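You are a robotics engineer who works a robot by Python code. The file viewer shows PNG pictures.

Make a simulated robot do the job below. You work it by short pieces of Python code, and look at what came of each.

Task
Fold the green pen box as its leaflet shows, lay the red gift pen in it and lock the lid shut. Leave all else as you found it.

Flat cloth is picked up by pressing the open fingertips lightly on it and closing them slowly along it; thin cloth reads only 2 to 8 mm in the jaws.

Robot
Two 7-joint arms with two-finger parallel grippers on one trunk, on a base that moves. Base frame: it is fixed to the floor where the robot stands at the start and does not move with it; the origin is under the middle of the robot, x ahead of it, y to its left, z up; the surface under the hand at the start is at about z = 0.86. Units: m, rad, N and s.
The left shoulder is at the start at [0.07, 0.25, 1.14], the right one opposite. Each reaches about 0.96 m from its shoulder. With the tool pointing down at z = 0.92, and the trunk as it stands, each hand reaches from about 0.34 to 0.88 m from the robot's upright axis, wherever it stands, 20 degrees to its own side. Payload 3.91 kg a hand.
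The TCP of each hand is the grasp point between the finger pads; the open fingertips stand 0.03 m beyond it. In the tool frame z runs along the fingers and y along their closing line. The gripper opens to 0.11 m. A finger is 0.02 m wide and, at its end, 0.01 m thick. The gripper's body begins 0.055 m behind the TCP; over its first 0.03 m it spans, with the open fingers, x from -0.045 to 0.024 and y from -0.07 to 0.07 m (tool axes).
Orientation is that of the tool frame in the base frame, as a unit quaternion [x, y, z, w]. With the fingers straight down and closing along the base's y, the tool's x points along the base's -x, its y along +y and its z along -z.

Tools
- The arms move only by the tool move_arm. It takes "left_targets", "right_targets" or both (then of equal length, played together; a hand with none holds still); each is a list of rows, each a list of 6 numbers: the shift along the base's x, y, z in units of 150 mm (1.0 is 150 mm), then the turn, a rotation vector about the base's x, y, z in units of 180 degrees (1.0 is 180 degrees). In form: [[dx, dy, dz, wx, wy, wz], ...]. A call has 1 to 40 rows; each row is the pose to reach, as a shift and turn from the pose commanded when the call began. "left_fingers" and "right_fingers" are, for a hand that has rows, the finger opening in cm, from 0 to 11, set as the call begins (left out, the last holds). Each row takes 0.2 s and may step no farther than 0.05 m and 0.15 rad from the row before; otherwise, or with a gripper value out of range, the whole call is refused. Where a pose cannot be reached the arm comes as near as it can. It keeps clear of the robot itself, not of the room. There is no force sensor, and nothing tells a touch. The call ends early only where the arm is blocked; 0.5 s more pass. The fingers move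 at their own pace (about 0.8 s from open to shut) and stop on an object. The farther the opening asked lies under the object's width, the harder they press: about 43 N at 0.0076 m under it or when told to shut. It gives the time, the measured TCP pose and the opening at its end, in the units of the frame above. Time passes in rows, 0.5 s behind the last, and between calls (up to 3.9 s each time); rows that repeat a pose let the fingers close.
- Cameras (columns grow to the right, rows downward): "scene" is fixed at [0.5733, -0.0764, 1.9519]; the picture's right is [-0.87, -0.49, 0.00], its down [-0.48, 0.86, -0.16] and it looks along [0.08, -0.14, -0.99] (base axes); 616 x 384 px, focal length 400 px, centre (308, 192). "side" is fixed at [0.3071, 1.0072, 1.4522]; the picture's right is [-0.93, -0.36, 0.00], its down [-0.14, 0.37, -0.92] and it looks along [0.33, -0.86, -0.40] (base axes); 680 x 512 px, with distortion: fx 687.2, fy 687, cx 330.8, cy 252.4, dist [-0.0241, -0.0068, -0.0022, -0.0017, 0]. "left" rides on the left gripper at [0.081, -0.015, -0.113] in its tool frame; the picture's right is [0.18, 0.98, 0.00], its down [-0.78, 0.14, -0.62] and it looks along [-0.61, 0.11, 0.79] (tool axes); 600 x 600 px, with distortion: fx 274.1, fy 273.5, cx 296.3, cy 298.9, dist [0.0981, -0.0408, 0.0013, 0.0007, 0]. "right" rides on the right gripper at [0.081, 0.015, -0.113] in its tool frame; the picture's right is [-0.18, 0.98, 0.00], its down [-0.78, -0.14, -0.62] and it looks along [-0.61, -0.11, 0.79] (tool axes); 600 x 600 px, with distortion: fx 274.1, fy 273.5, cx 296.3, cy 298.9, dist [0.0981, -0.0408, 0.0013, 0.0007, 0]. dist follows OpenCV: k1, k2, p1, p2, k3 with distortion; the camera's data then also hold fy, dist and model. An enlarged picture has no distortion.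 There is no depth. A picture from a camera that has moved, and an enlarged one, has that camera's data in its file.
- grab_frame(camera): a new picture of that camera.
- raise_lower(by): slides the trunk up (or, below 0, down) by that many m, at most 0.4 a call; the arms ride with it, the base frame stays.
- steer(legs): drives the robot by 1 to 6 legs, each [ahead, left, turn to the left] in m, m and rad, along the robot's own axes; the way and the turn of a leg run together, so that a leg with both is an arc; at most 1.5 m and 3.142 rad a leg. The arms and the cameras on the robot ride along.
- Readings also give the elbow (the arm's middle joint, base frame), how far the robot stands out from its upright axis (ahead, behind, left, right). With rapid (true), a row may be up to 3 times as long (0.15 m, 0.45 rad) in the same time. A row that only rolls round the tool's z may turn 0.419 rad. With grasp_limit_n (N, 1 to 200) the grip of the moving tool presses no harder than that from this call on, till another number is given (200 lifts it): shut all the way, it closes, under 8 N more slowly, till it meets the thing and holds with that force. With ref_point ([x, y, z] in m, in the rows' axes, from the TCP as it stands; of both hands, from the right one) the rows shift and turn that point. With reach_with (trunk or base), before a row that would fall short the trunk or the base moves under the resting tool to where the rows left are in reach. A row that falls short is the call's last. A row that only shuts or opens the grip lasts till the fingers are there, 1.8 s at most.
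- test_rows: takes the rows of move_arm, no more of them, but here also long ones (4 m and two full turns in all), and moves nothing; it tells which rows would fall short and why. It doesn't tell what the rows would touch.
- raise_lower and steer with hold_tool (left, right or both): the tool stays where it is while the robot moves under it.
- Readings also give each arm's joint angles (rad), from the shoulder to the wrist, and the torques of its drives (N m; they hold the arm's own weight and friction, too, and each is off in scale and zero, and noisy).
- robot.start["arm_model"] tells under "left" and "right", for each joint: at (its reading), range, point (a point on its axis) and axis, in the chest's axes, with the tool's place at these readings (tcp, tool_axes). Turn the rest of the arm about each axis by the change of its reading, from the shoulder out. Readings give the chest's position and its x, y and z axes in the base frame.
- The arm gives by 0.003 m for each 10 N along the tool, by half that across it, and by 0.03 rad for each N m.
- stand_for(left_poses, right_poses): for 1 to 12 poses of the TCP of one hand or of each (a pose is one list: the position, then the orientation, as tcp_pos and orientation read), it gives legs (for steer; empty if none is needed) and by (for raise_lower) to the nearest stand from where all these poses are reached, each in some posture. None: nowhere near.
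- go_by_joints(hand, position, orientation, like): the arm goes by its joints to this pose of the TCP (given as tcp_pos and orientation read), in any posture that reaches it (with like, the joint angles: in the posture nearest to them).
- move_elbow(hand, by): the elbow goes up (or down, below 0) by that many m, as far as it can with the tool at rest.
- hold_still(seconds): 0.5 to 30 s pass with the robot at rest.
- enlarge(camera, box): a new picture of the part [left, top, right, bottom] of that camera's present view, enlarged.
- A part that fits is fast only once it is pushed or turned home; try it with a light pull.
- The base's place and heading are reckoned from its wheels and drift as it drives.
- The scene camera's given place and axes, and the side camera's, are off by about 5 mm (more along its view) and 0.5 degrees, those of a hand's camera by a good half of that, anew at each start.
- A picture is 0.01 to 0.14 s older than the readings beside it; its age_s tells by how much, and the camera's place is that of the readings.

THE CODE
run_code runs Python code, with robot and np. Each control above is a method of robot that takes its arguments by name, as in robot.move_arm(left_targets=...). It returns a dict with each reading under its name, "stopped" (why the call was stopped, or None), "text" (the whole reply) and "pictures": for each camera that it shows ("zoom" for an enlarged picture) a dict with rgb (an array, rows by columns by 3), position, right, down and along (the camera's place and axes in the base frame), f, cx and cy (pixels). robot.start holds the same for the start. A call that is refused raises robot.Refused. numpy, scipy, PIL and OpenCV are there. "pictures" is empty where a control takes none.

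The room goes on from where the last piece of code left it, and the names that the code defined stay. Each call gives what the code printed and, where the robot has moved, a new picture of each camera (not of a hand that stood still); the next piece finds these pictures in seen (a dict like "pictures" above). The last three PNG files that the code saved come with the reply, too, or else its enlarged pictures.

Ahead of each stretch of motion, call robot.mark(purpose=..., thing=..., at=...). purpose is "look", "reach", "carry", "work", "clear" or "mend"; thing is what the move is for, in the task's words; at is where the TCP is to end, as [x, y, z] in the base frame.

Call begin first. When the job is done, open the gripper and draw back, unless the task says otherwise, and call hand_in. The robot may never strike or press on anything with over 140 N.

Request:
begin()

```text
The code runs in /workdir/runs/start0.
clock: 0.0
left_tcp_pos: [0.5001, -0.0408, 1.0135]
left_orientation: [0.001, 1.0, 0.0, -0.001]
left_gripper_width: 0.11
left_joint angles: [1.321, 0.159, -1.121, 1.772, 1.388, -2.012, 1.515]
left_joint torques: [23.78, -1.12, 8.27, 2.15, 0.13, 0.2, 0.21]
left_elbow: [0.4587, 0.2958, 1.05]
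right_tcp_pos: [0.4347, -0.5409, 1.1059]
right_orientation: [0.001, 1.0, 0.001, -0.001]
right_gripper_width: 0.1101
right_joint angles: [0.134, 1.862, 0.056, 1.876, 1.904, -1.662, 0.309]
right_joint torques: [11.18, 14.96, 13.23, -6.5, -0.13, -0.02, 0.42]
right_elbow: [0.0751, -0.6311, 1.2607]
trunk travel left (down, up): [-0.575, 0.365]
robot x, y, heading: [0.0021, -0.0034, -0.005]
stands out: [0.544, 0.29, 0.362, 0.712]
chest position: [0.0034, -0.0029, 1.139]
chest axes: [[1.0, 0.0, -0.0032], [0.0, 1.0, 0.002], [0.0032, -0.002, 1.0]]
at 0 s; pictures: scene, right, left, side
```

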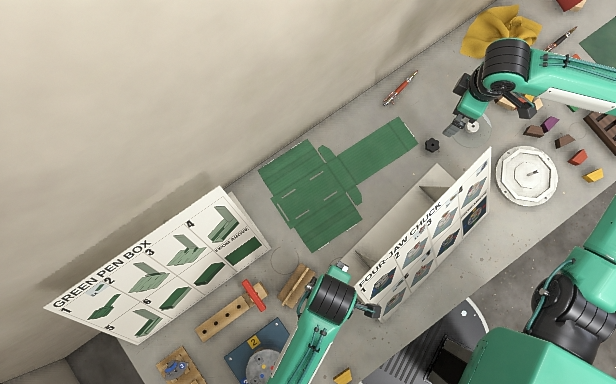

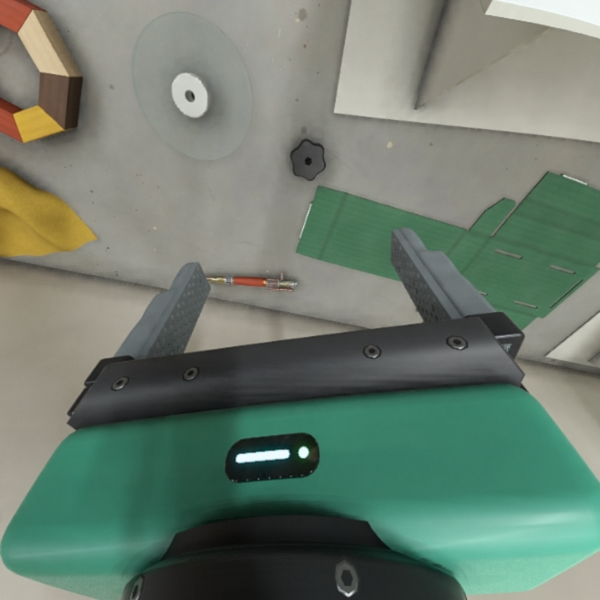

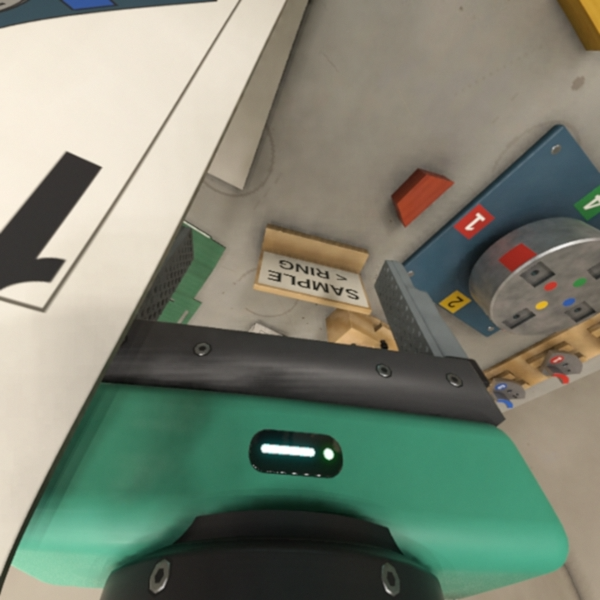

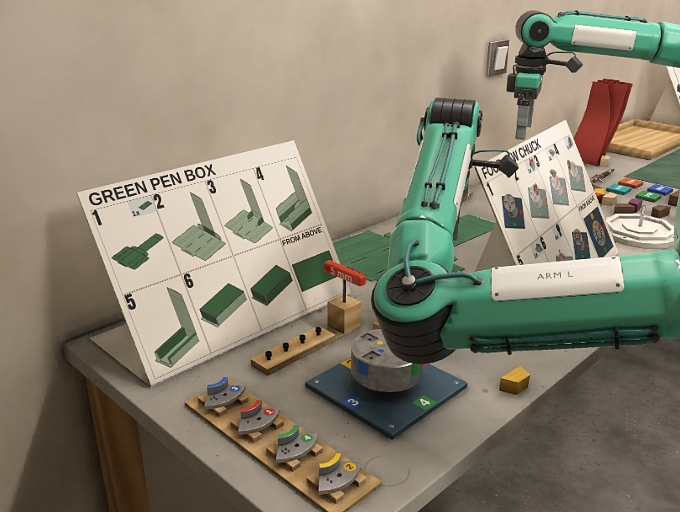

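```python
from PIL import Image
import cv2, json
def save(p,name):
    Image.fromarray(np.asarray(p['rgb']).astype(np.uint8)).save(name)
r=robot.enlarge(camera="side", box=[70,130,350,390]); save(r['pictures']['zoom'],'leaf.png'); print(r['text'])
r=robot.enlarge(camera="scene", box=[245,100,435,265]); save(r['pictures']['zoom'],'blank.png'); print(r['text'])
r=robot.enlarge(camera="scene", box=[40,175,280,350]); save(r['pictures']['zoom'],'leaf2.png'); 
print(robot.start.keys())
print(robot.start['arm_model'])
print({k:v for k,v in r['pictures']['zoom'].items() if k!='rgb'})
```

```text
1.97 times; it has an f, cx and cy of its own
2.33 times; it has an f, cx and cy of its own
dict_keys(['stopped', 'text', 'clock', 'left_tcp_pos', 'left_orientation', 'left_gripper_width', 'left_joint angles', 'left_joint torques', 'left_elbow', 'right_tcp_pos', 'right_orientation', 'right_gripper_width', 'right_joint angles', 'right_joint torques', 'right_elbow', 'trunk travel left (down, up)', 'robot x, y, heading', 'stands out', 'chest position', 'chest axes', 'pictures', 'arm_model'])
{'left': {'at': [1.32087, 0.1583, -1.12015, 1.77168, 1.38806, -2.01202, 1.51564], 'range': [[-1.15192, 2.96706], [-0.40143, 2.56563], [-2.56563, 2.56563], [0.03491, 2.51327], [-2.86234, 2.86234], [-2.00713, 2.00713], [-3.00197, 3.00197]], 'point': [[0.0664, 0.1766, 0.0002], [0.0664, 0.2522, 0.0], [0.1813, 0.2711, -0.0289], [0.4543, 0.2973, -0.0887], [0.4797, 0.1901, -0.041], [0.4917, -0.0368, 0.0671], [0.492, -0.0369, 0.0121]], 'axis': [[0.0, -1.0, 0.002], [0.2442, 0.0019, 0.9697], [-0.9576, -0.1571, 0.2414], [-0.1533, -0.4318, -0.8889], [-0.0479, 0.9017, -0.4298], [-0.9984, -0.0555, -0.0053], [-0.0054, 0.0028, 1.0]], 'slides': [False, False, False, False, False, False, False], 'tcp': [0.4928, -0.0373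, -0.1229], 'tool_axes': [[-1.0, -0.0003, -0.0054], [-0.0003, 1.0, -0.0028], [0.0054, -0.0028, -1.0]]}, 'right': {'at': [0.13509, 1.86209, 0.05585, 1.87675, 1.90485, -1.66208, 0.30945], 'range': [[-1.15192, 2.96706], [-0.40143, 2.56563], [-2.56563, 2.56563], [0.03491, 2.51327], [-2.86234, 2.86234], [-2.00713, 2.00713], [-3.00197, 3.00197]], 'point': [[0.0664, -0.1722, 0.0009], [0.0664, -0.2478, 0.001], [0.0616, -0.3626, 0.0354], [0.0701, -0.6303, 0.1194], [0.1875, -0.6125, 0.1373], [0.426, -0.536, 0.1613], [0.4263, -0.5362, 0.1063]], 'axis': [[0.0, -1.0, 0.002], [-0.9904, -0.0003, -0.1379], [-0.0396, -0.9573, 0.2864], [-0.1872, 0.2886, 0.939], [0.9479, 0.304, 0.0955], [0.305, -0.9523, 0.0043], [0.0055, -0.0028, -1.0]], 'slides': [False, False, False, False, False, False, False], 'tcp': [0.427, -0.5365, -0.0287], 'tool_axes': [[-1.0, -0.0005, -0.0055], [-0.0005, 1.0, -0.0028], [0.0055, -0.0028, -1.0]]}}
{'position': array([ 0.5733, -0.0764,  1.9519]), 'right': array([-0.8726, -0.4884,  0.    ]), 'down': array([-0.4823,  0.8618, -0.1567]), 'along': array([ 0.0765, -0.1368, -0.9876]), 'f': 878.8, 'cx': 632.8, 'cy': 37.3, 'age_s': 0.052}
at 0 s; pictures: leaf.png, blank.png, leaf2.png
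```

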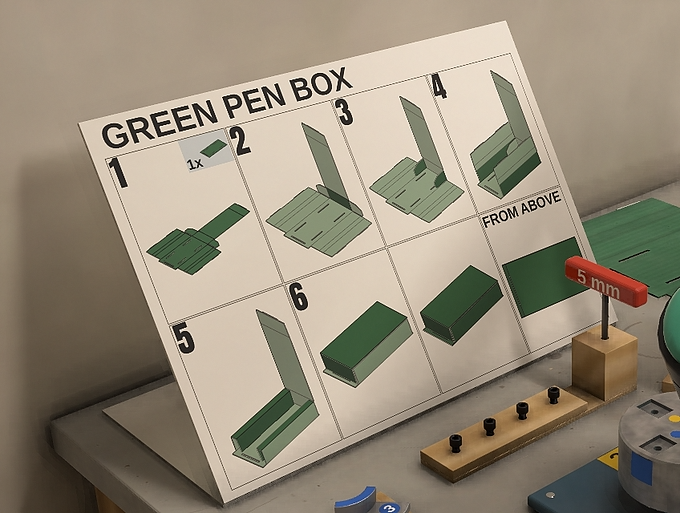

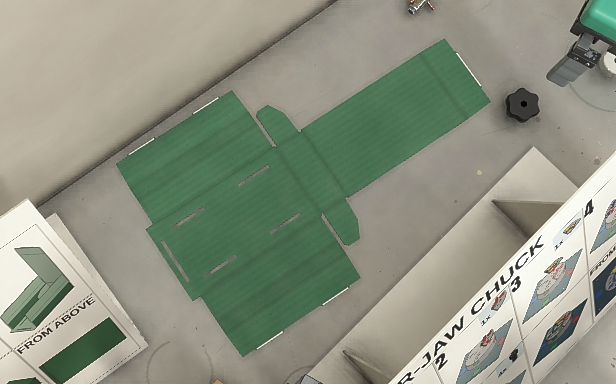

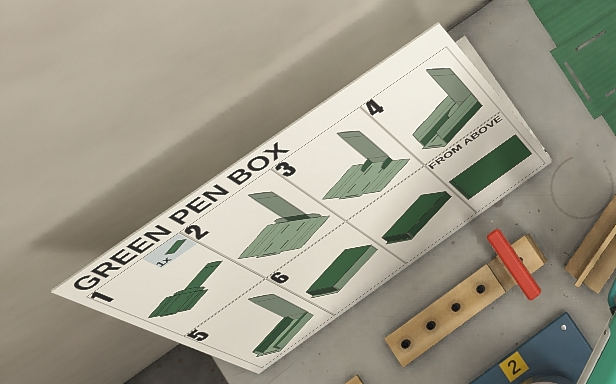

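```python
def z(cam,box,name=None):
    r=robot.enlarge(camera=cam, box=[int(b) for b in box]); p=r['pictures']['zoom']
    if name: save(p,name)
    return p
a=z("side",[105,190,235,280]); b=z("side",[215,165,325,260]); c=z("side",[140,275,260,375]); d=z("side",[235,230,345,320])
save(a,'a.png');save(b,'b.png');save(c,'c.png')
```

```text
at 0 s; pictures: a.png, b.png, c.png
```

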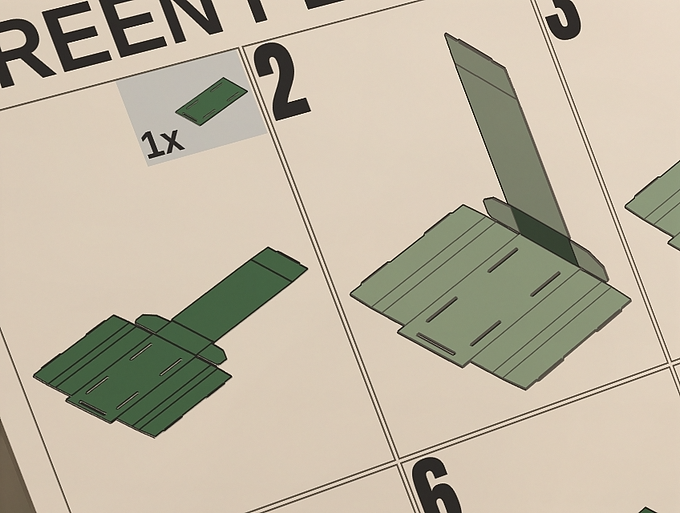

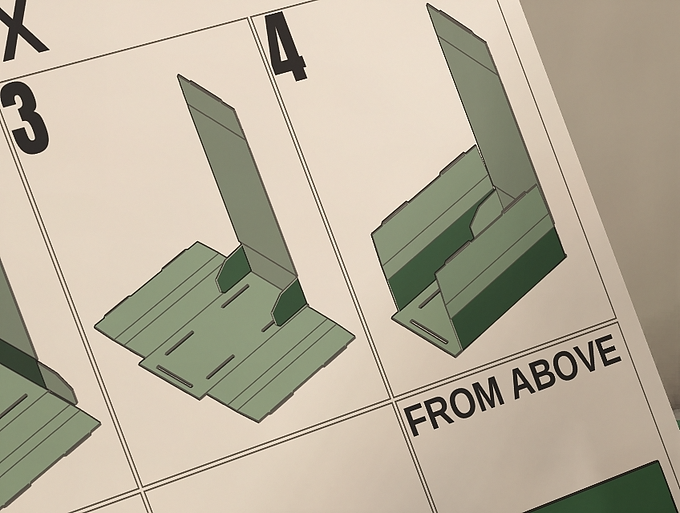

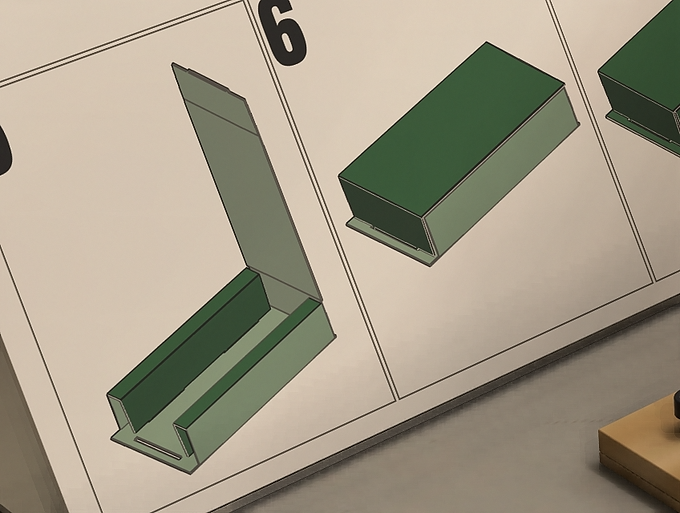

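```python
a=z("scene",[252,135,372,255],'a.png'); b=z("scene",[320,105,440,205],'b.png'); c=z("side",[235,230,345,320],'c.png')
for p in (a,b): print(p['rgb'].shape,p['f'],p['cx'],p['cy'])
Za,Zb=a,b
```

```text
(384, 616, 3) 1281.6 295.2 182.4
(384, 616, 3) 1537.9 31.5 334.1
at 0 s; pictures: a.png, b.png, c.png
```

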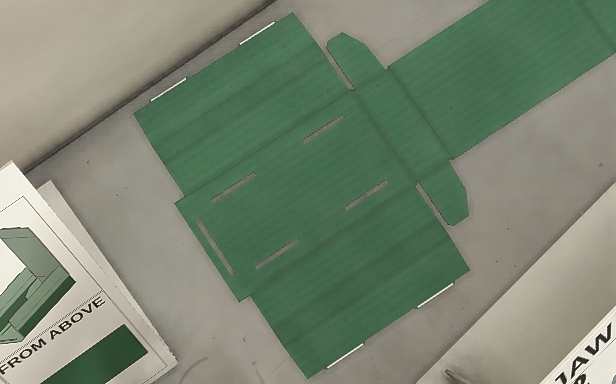

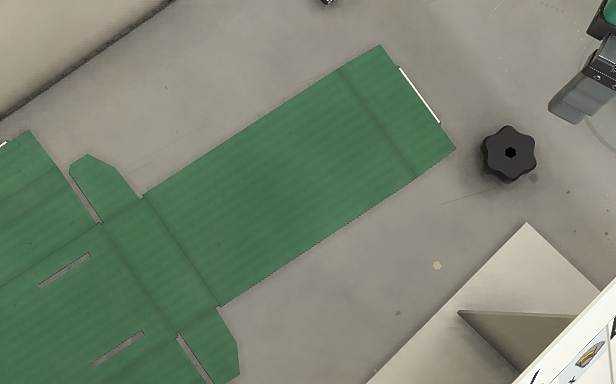

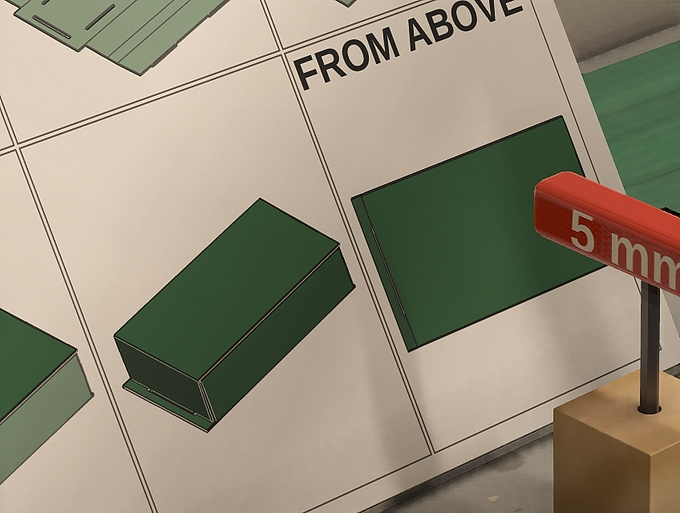

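```python
def ray(p,u,v):
    d=np.array(p['along'])+np.array(p['right'])*(u-p['cx'])/p['f']+np.array(p['down'])*(v-p['cy'])/p['f']
    return d/np.linalg.norm(d)
def onz(p,u,v,zz):
    d=ray(p,u,v); o=np.array(p['position']); return o+d*(zz-o[2])/d[2]
def proj(p,P):
    P=np.asarray(P,float)-np.array(p['position'])
    x=P@np.array(p['right']);y=P@np.array(p['down']);w=P@np.array(p['along'])
    xn,yn=x/w,y/w
    if p.get('dist') is not None:
        k1,k2,p1,p2,k3=p['dist']; r2=xn*xn+yn*yn; rad=1+k1*r2+k2*r2*r2+k3*r2**3
        xd=xn*rad+2*p1*xn*yn+p2*(r2+2*xn*xn); yd=yn*rad+p1*(r2+2*yn*yn)+2*p2*xn*yn
        return np.stack([p['cx']+p['f']*xd,p['cy']+p.get('fy',p['f'])*yd],-1)
    return np.stack([p['cx']+p['f']*xn,p['cy']+p['f']*yn],-1)
def ortho(p,x0,x1,y0,y1,zz,res=0.0005,grid=0.05):
    # picture: up=+x, left=+y
    xs=np.arange(x1,x0,-res); ys=np.arange(y1,y0,-res)
    X,Y=np.meshgrid(xs,ys,indexing='ij')
    uv=proj(p,np.stack([X,Y,np.full_like(X,zz)],-1)).astype(np.float32)
    im=cv2.remap(np.asarray(p['rgb']).astype(np.uint8),uv[...,0],uv[...,1],cv2.INTER_CUBIC)
    im=np.ascontiguousarray(im)
    if grid:
        for x in np.arange(np.ceil(x0/grid)*grid,x1,grid):
            r=int(round((x1-x)/res)); cv2.line(im,(0,r),(12,r),(255,255,0),1); cv2.putText(im,'%.2f'%x,(14,r+4),0,0.4,(255,255,0),1)
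            for y in np.arange(np.ceil(y0/grid)*grid,y1,grid):
                c=int(round((y1-y)/res)); cv2.drawMarker(im,(c,r),(255,255,0),cv2.MARKER_CROSS,5,1)
        for y in np.arange(np.ceil(y0/grid)*grid,y1,grid):
            c=int(round((y1-y)/res)); cv2.line(im,(c,0),(c,12),(255,255,0),1); cv2.putText(im,'%.2f'%y,(c-18,24),0,0.4,(255,255,0),1)
    return im
S=robot.start['pictures']
print({k:[kk for kk in v] for k,v in S.items()})
Image.fromarray(ortho(S['scene'],0.1,1.1,-1.0,0.55,0.86,0.0012,0.1)).save('a.png')
pz=z("scene",[245,60,450,270])
Image.fromarray(ortho(pz,0.42,0.92,-0.66,-0.02,0.86,0.0005,0.05)).save('b.png')
```

```text
{'scene': ['position', 'right', 'down', 'along', 'f', 'cx', 'cy', 'age_s', 'rgb'], 'right': ['position', 'right', 'down', 'along', 'f', 'cx', 'cy', 'fy', 'dist', 'model', 'age_s', 'rgb'], 'left': ['position', 'right', 'down', 'along', 'f', 'cx', 'cy', 'fy', 'dist', 'model', 'age_s', 'rgb'], 'side': ['position', 'right', 'down', 'along', 'f', 'cx', 'cy', 'fy', 'dist', 'model', 'age_s', 'rgb']}
at 0 s; pictures: a.png, b.png
```

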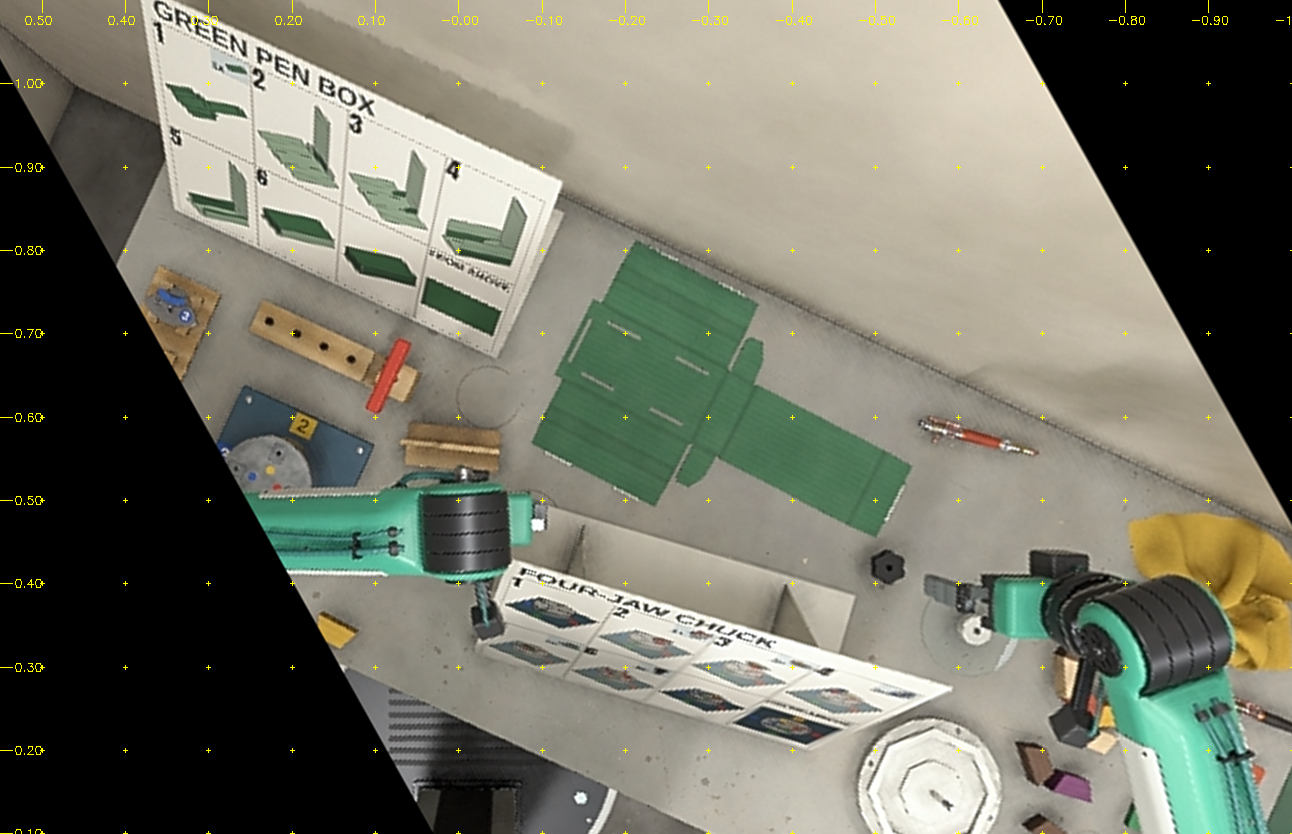

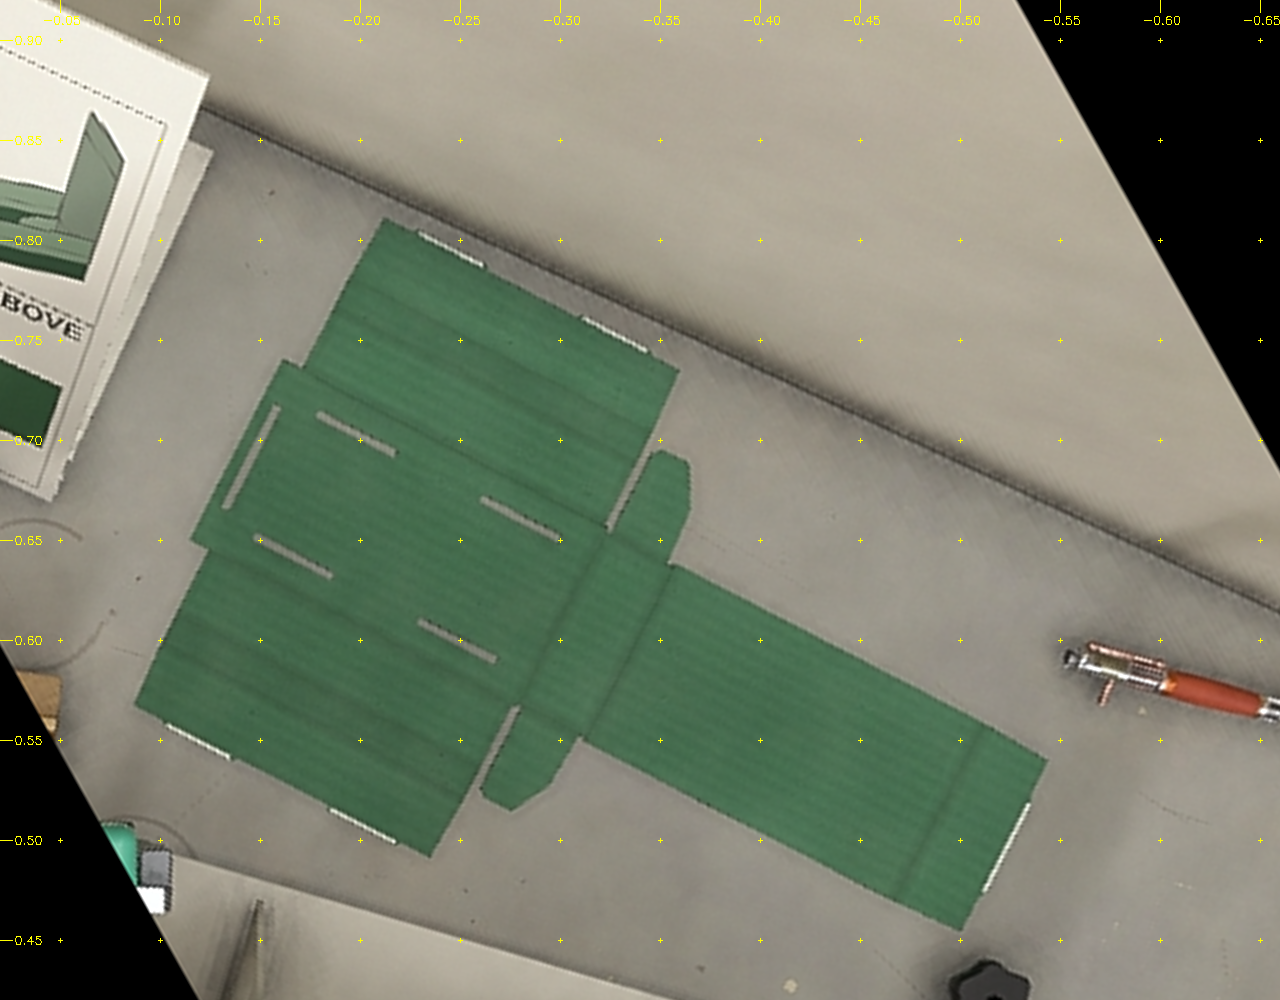

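```python
a=z("side",[325,205,425,280],'a.png'); b=z("right",[280,150,600,350],'b.png'); c=z("side",[430,195,520,262],'c.png')
```

```text
at 0 s; pictures: a.png, b.png, c.png
```

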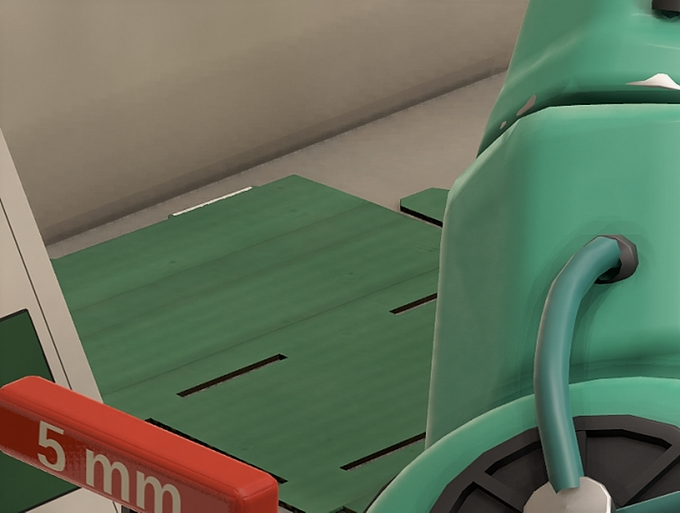

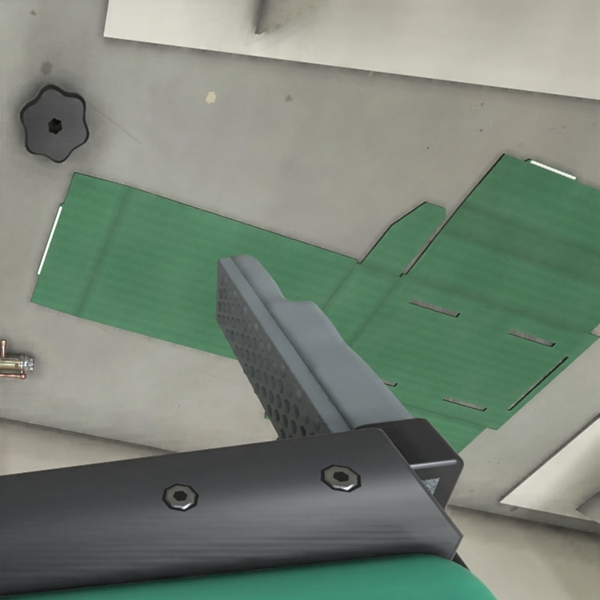

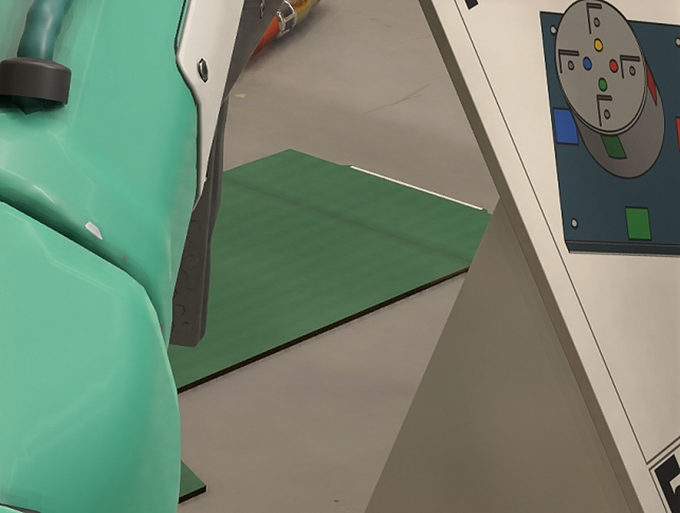

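```python
a=z("right",[190,240,320,330],'a.png'); b=z("scene",[515,5,615,70],'b.png'); c=z("scene",[365,55,445,115],'c.png')
```

```text
at 0 s; pictures: a.png, b.png, c.png
```

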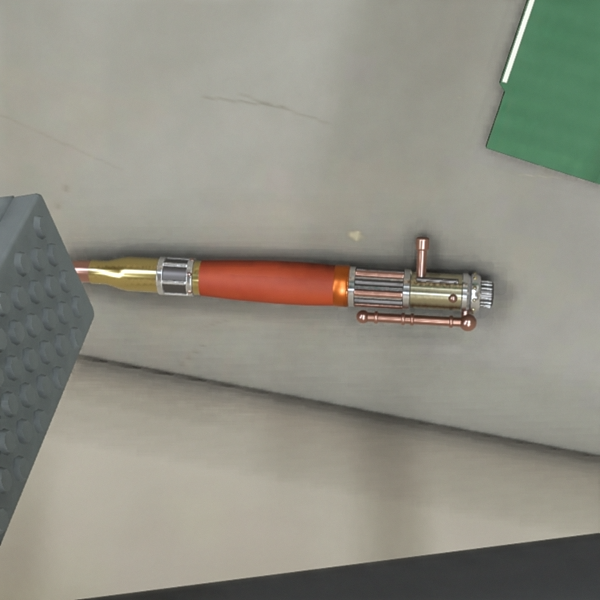

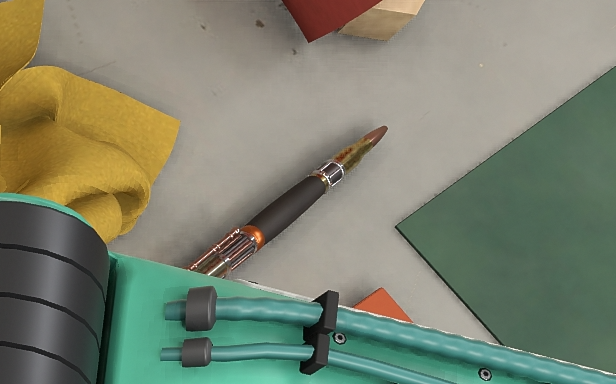

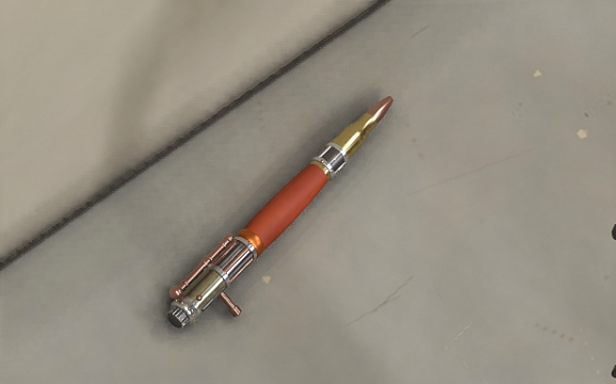

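```python
def ortho2(p,O,U,V,u0,u1,v0,v1,res=0.0004,grid=0.02,gain=None):
    us=np.arange(u0,u1,res); vs=np.arange(v1,v0,-res)
    Vv,Uu=np.meshgrid(vs,us,indexing='ij')
    P=np.array(O)+Uu[...,None]*np.array(U)+Vv[...,None]*np.array(V)
    uv=proj(p,P).astype(np.float32)
    im=cv2.remap(np.asarray(p['rgb']).astype(np.uint8),uv[...,0],uv[...,1],cv2.INTER_CUBIC)
    if gain is not None:
        im=np.clip((im.astype(float)-gain[0])*gain[1],0,255).astype(np.uint8)
    im=np.ascontiguousarray(im)
    if grid:
        for v in np.arange(np.ceil(v0/grid)*grid,v1,grid):
            r=int(round((v1-v)/res)); cv2.line(im,(0,r),(8,r),(255,255,0),1); cv2.putText(im,'%d'%round(v*1000),(10,r+4),0,0.38,(255,255,0),1)
            for u in np.arange(np.ceil(u0/grid)*grid,u1,grid):
                c=int(round((u-u0)/res)); cv2.drawMarker(im,(c,r),(255,255,0),cv2.MARKER_CROSS,3,1)
        for u in np.arange(np.ceil(u0/grid)*grid,u1,grid):
            c=int(round((u-u0)/res)); cv2.line(im,(c,0),(c,8),(255,255,0),1); cv2.putText(im,'%d'%round(u*1000),(c-12,20),0,0.38,(255,255,0),1)
    return im
def sv(im,name): Image.fromarray(im).save(name)
U0=np.array([-0.4604,-0.8877,0]); V0=np.array([0.8877,-0.4604,0]); O0=np.array([0.612,-0.3015,0.862])
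pa=z("scene",[252,135,372,255])
sv(ortho2(pa,O0,U0,V0,-0.2,0.06,-0.15,0.15,0.00025,0.01,gain=(50,2.5)),'a.png')
pb=z("scene",[320,105,440,205])
sv(ortho2(pb,O0,U0,V0,-0.02,0.28,-0.11,0.11,0.00025,0.01,gain=(50,2.5)),'b.png')
pc=z("right",[280,120,600,380])
sv(ortho2(pc,O0,U0,V0,-0.2,0.28,-0.15,0.15,0.0004,0.02,gain=(40,2)),'c.png')
```

```text
at 0 s; pictures: a.png, b.png, c.png
```

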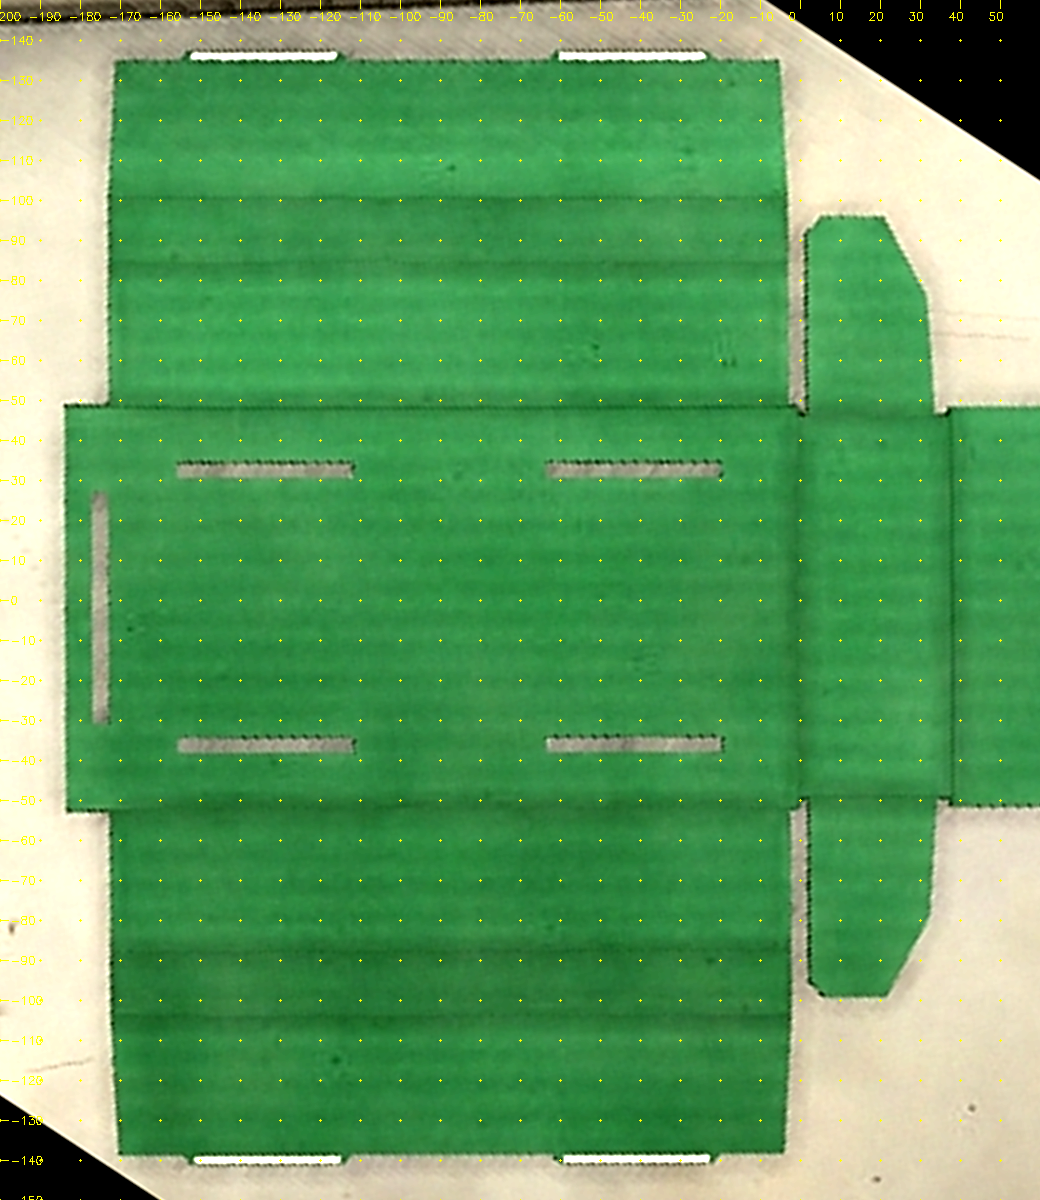

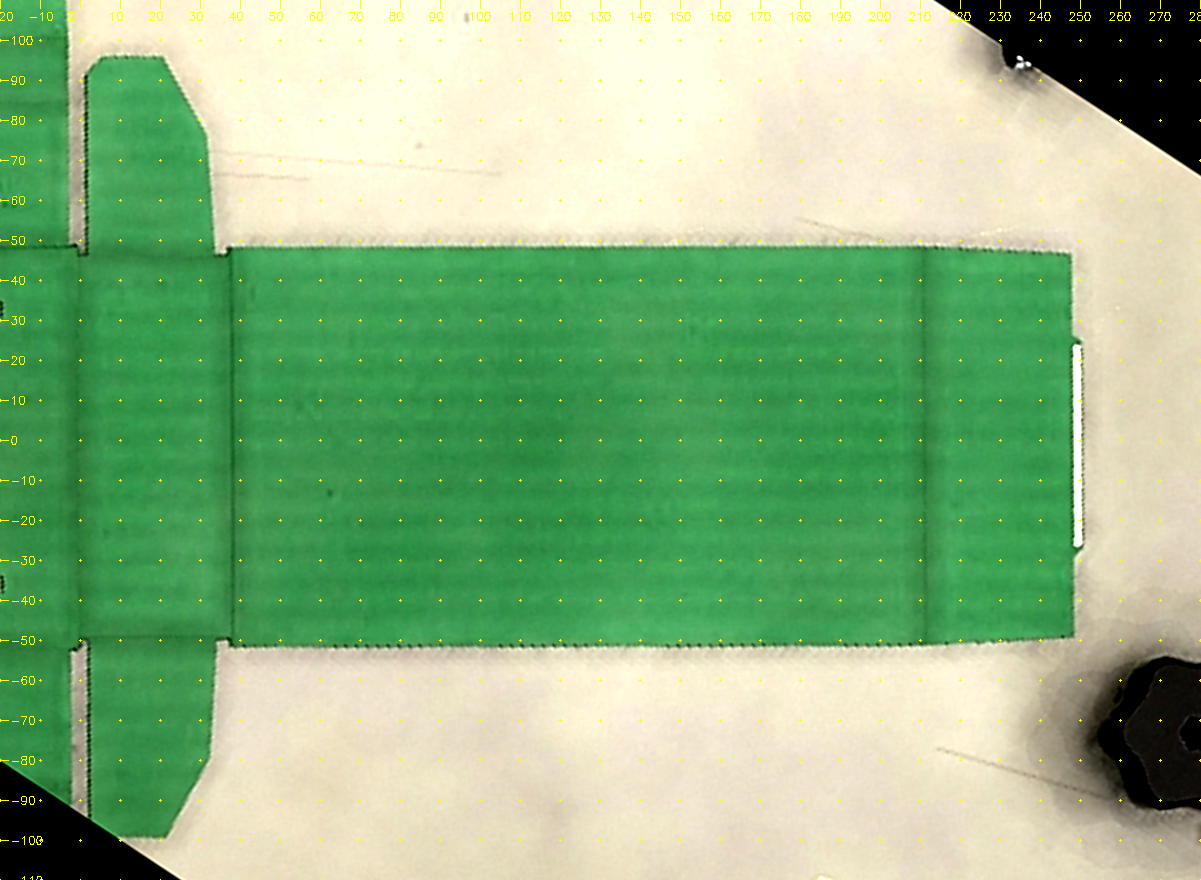

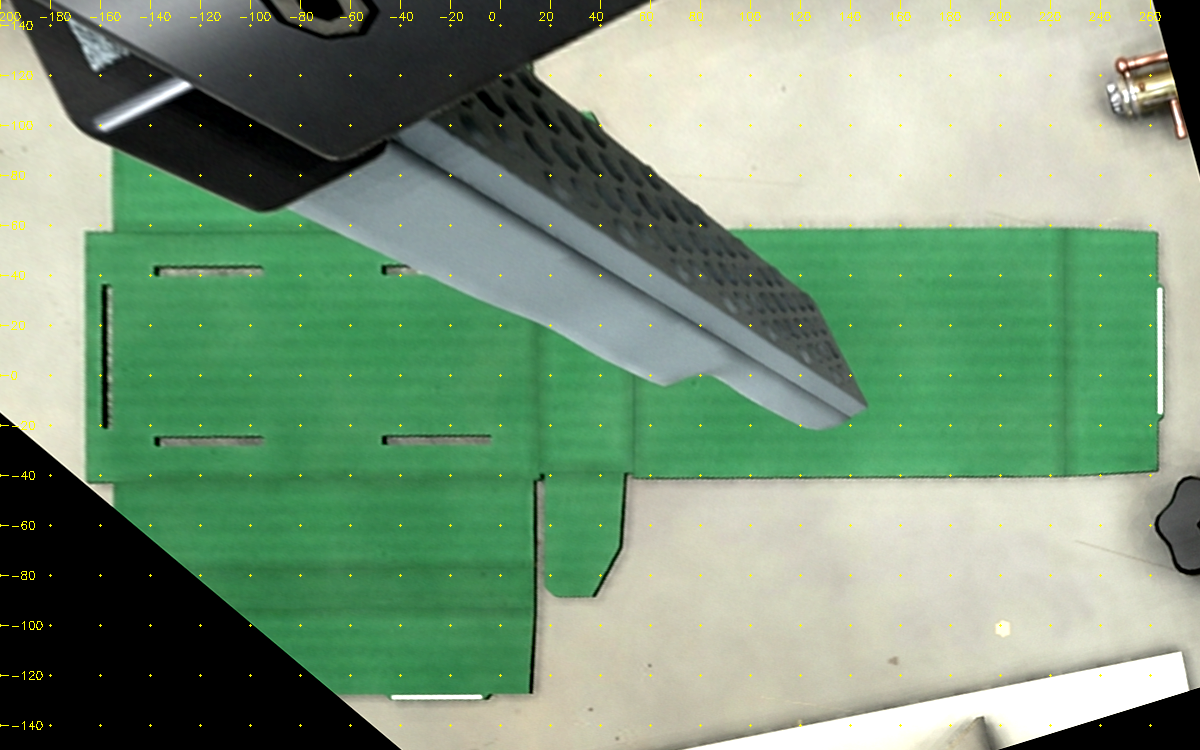

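```python
a=z("side",[480,5,620,150],'a.png'); b=z("side",[400,90,560,260],'b.png'); c=z("right",[90,220,290,420],'c.png')
```

```text
at 0 s; pictures: a.png, b.png, c.png
```

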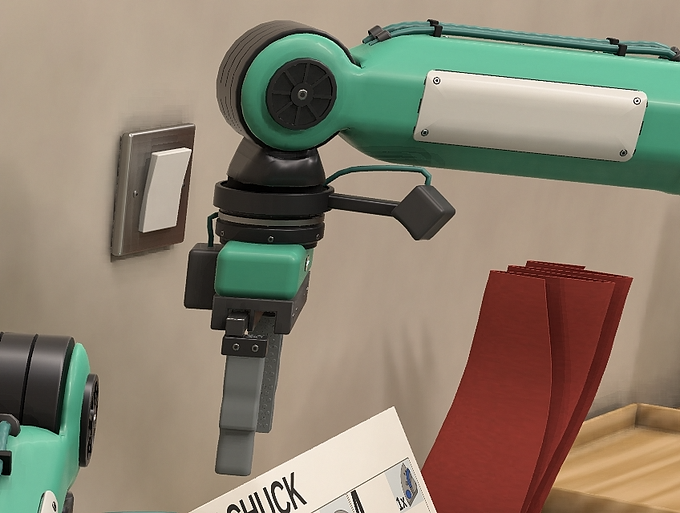

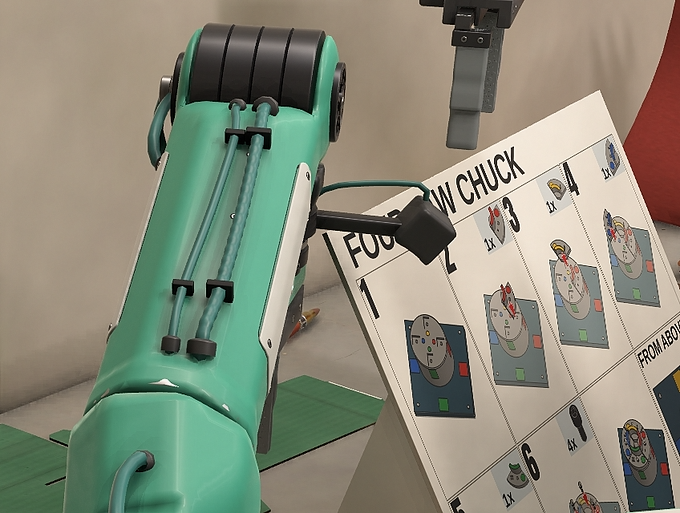

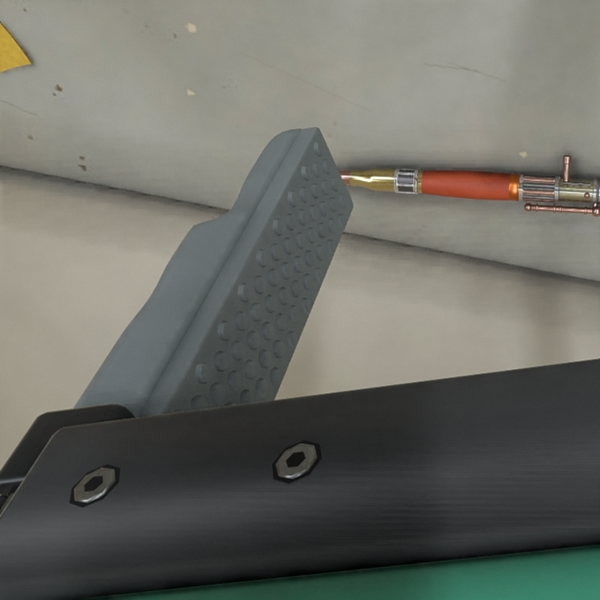

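```python
def ray(p,u,v):
    if p.get('dist') is not None:
        K=np.array([[p['f'],0,p['cx']],[0,p.get('fy',p['f']),p['cy']],[0,0,1.]])
        xy=cv2.undistortPointsIter(np.array([[[u,v]]],float),K,np.array(p['dist'],float),None,None,(3,50,1e-9))[0,0]
    else: xy=((u-p['cx'])/p['f'],(v-p['cy'])/p['f'])
    d=np.array(p['along'])+np.array(p['right'])*xy[0]+np.array(p['down'])*xy[1]
    return d/np.linalg.norm(d)
def tri(*obs):
    A=np.zeros((3,3));b=np.zeros(3)
    for p,u,v in obs:
        d=ray(p,u,v);M=np.eye(3)-np.outer(d,d);A+=M;b+=M@np.array(p['position'])
    X=np.linalg.solve(A,b)
    e=[np.linalg.norm(np.cross(X-np.array(p['position']),ray(p,u,v))) for p,u,v in obs]
    return X.round(4),np.round(e,4)
np.set_printoptions(suppress=True,precision=4,linewidth=150)
def toB(P,O=None,U=None,V=None):
    O=O0 if O is None else O;U=U0 if U is None else U;V=V0 if V is None else V
    d=np.asarray(P)-O; return np.array([d@U,d@V,d[2]])
X,e=tri((S['scene'],491,146),(S['side'],566,120)); print('chuck top right',X,e,toB(X))
X,e=tri((S['scene'],220.5,185),(S['side'],294,140.5)); print('green top right',X,e,toB(X))
X,e=tri((S['scene'],43,307),(S['side'],76.5,192)); print('green top left',X,e,toB(X))
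X,e=tri((S['scene'],270,247),(S['side'],343,303)); print('green bot right',X,e,toB(X))
print('chuck topleft @z', [ (zz,onz(b,324,237,zz)) for zz in (1.05,1.07,1.09,1.11)])
for n,uv in dict(baseR=(335,112),baseL=(600,141)).items():
    X=onz(S['right'],*uv,0.862); print(n,X,toB(X))
for uv in [(0,257),(200,290),(380,326),(520,357),(600,375)]:
    X=onz(S['right'],*uv,0.86); print('wall',X,toB(X))
print(S['right']['position'],S['left']['position'])
a=z("scene",[330,130,510,330],'a.png'); b2=z("left",[0,0,420,420],'b.png'); c=z("scene",[250,230,400,330],'c.png')
```

```text
chuck top right [ 0.3508 -0.4602  1.1407] [0.0007 0.0007] [ 0.2611 -0.1588  0.2787]
green top right [ 0.8026 -0.1131  1.1388] [0.0019 0.0019] [-0.255   0.0825  0.2768]
green top left [0.9785 0.2648 1.1389] [0.0005 0.0005] [-0.6714  0.0646  0.2769]
green bot right [ 0.6783 -0.0449  0.8632] [0.0048 0.0048] [-0.2583 -0.0593  0.0012]
chuck topleft @z [(1.05, array([ 0.5118, -0.3564,  1.05  ])), (1.07, array([ 0.5016, -0.2886,  1.07  ])), (1.09, array([ 0.4914, -0.2208,  1.09  ])), (1.11, array([ 0.4812, -0.153 ,  1.11  ]))]
baseR [ 0.3884 -0.4906  0.862 ] [ 0.2708 -0.1115  0.    ]
baseL [ 0.4698 -0.2089  0.862 ] [-0.0167 -0.1688  0.    ]
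wall [ 0.4797 -0.9718  0.86  ] [ 0.656   0.1912 -0.002 ]
wall [ 0.5831 -0.7235  0.86  ] [ 0.3879  0.1686 -0.002 ]
wall [ 0.7152 -0.4398  0.86  ] [ 0.0752  0.1553 -0.002 ]
wall [ 0.8397 -0.1862  0.86  ] [-0.2071  0.149  -0.002 ]
wall [ 0.9211 -0.022   0.86  ] [-0.3904  0.1457 -0.002 ]
[ 0.3541 -0.5264  1.2187] [ 0.4171 -0.0563  1.1251]
at 0 s; pictures: a.png, b.png, c.png
```

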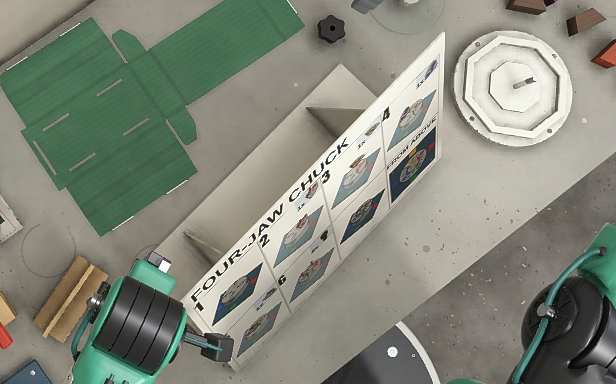

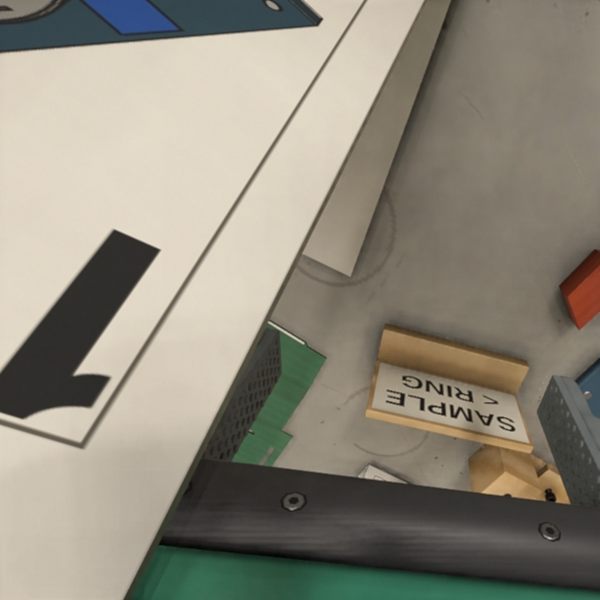

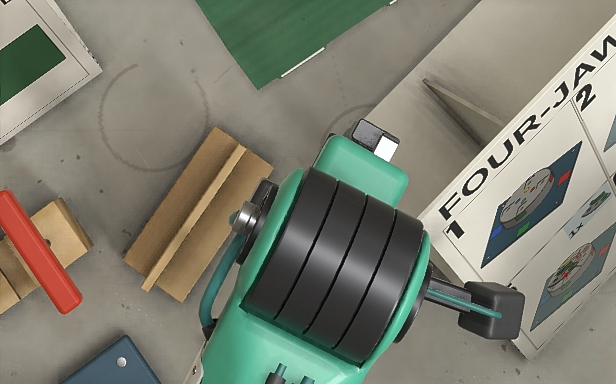

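```python
from scipy.spatial.transform import Rotation as Rot
from scipy.optimize import least_squares
AM=robot.start['arm_model']
def fk(h,q,Cp,CR):
    m=AM[h]; R=np.eye(3); t=np.zeros(3); pts=[]
    for i in range(7):
        p=np.array(m['point'][i]); a=np.array(m['axis'][i]); a=a/np.linalg.norm(a)
        pts.append(R@p+t)
        Ri=Rot.from_rotvec(a*(q[i]-m['at'][i])).as_matrix()
        t=R@(p-Ri@p)+t; R=R@Ri
    tcp=R@np.array(m['tcp'])+t; Rt=R@np.array(m['tool_axes']).T
    return CR@tcp+Cp, CR@Rt, np.array(pts)@CR.T+Cp
st=robot.start
Cp=np.array(st['chest position']); CR=np.array(st['chest axes']).T
for h in ('left','right'):
    p,R,pts=fk(h,st[h+'_joint angles'],Cp,CR); print(p,st[h+'_tcp_pos'],Rot.from_matrix(R).as_quat(),pts[3],st[h+'_elbow'])
X=onz(c,420,218,1.14); print('chuck top left',X,toB(X))
for n,uv,zz in [('baseRR',(341,62),0.864),('baseRL',(160,243),0.864),('strutR',(306,105),0.864),('strutL',(184,230),0.864),('botR',(441,158),0.862),('botL',(237,371),0.862),('topR',(445,32),1.14),('knob',(331,28),0.875),('edge1',(616,178),0.86),('edge2',(320,384),0.86)]:
    X=onz(a,*uv,zz); print(n,X,toB(X))
for n,uv,zz in [('sign1',(219,126),0.865),('sign2',(274,168),0.865),('sign3',(123,260),0.865),('signtop',(243,146),0.90),('grn',(101,71),0.862)]:
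    X=onz(c,*uv,zz); print(n,X,toB(X))
X,e=tri((S['scene'],243,281),(S['side'],327,265)); print('T handle',X,e,toB(X))
z("scene",[400,220,616,384],'a.png'); z("scene",[460,0,616,200],'b.png');
```

```text
[ 0.4959 -0.0396  1.0142] [0.5001, -0.0408, 1.0135] [0.0001 1.     0.0001 0.0012] [0.4574 0.2948 1.0495] [0.4587, 0.2958, 1.05]
[ 0.4305 -0.5397  1.1076] [0.4347, -0.5409, 1.1059] [-0.0001  1.     -0.0007  0.001 ] [ 0.074  -0.6334  1.2569] [0.0751, -0.6311, 1.2607]
chuck top left [ 0.4638 -0.0678  1.14  ] [-0.1392 -0.2392  0.278 ]
baseRR [ 0.3847 -0.4757  0.864 ] [ 0.2593 -0.1216  0.002 ]
baseRL [ 0.4903 -0.1198  0.864 ] [-0.1053 -0.1917  0.002 ]
strutR [ 0.4005 -0.3943  0.864 ] [ 0.1798 -0.145   0.002 ]
strutL [ 0.4695 -0.152   0.864 ] [-0.0671 -0.1953  0.002 ]
botR [ 0.1979 -0.4203  0.862 ] [ 0.2961 -0.3129 -0.    ]
botL [ 0.3163 -0.0196  0.862 ] [-0.1141 -0.3923 -0.    ]
topR [ 0.3486 -0.4597  1.14  ] [ 0.2617 -0.161   0.278 ]
knob [ 0.4216 -0.5098  0.875 ] [ 0.2725 -0.0731  0.013 ]
edge1 [-0.0319 -0.5165  0.86  ] [ 0.4873 -0.4726 -0.002 ]
edge2 [ 0.2092 -0.0596  0.86  ] [-0.0293 -0.4689 -0.002 ]
sign1 [ 0.5783 -0.0517  0.865 ] [-0.2063 -0.1449  0.003 ]
sign2 [ 0.531  -0.0453  0.865 ] [-0.1901 -0.1899  0.003 ]
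sign3 [0.5914 0.0595 0.865 ] [-0.311  -0.1845  0.003 ]
signtop [ 0.5576 -0.0488  0.9   ] [-0.1992 -0.1647  0.038 ]
grn [ 0.6692 -0.0443  0.862 ] [-0.2547 -0.0676 -0.    ]
T handle [0.6781 0.0506 0.9815] [0.0005 0.0005] [-0.343  -0.1034  0.1195]
at 0 s; pictures: a.png, b.png
```

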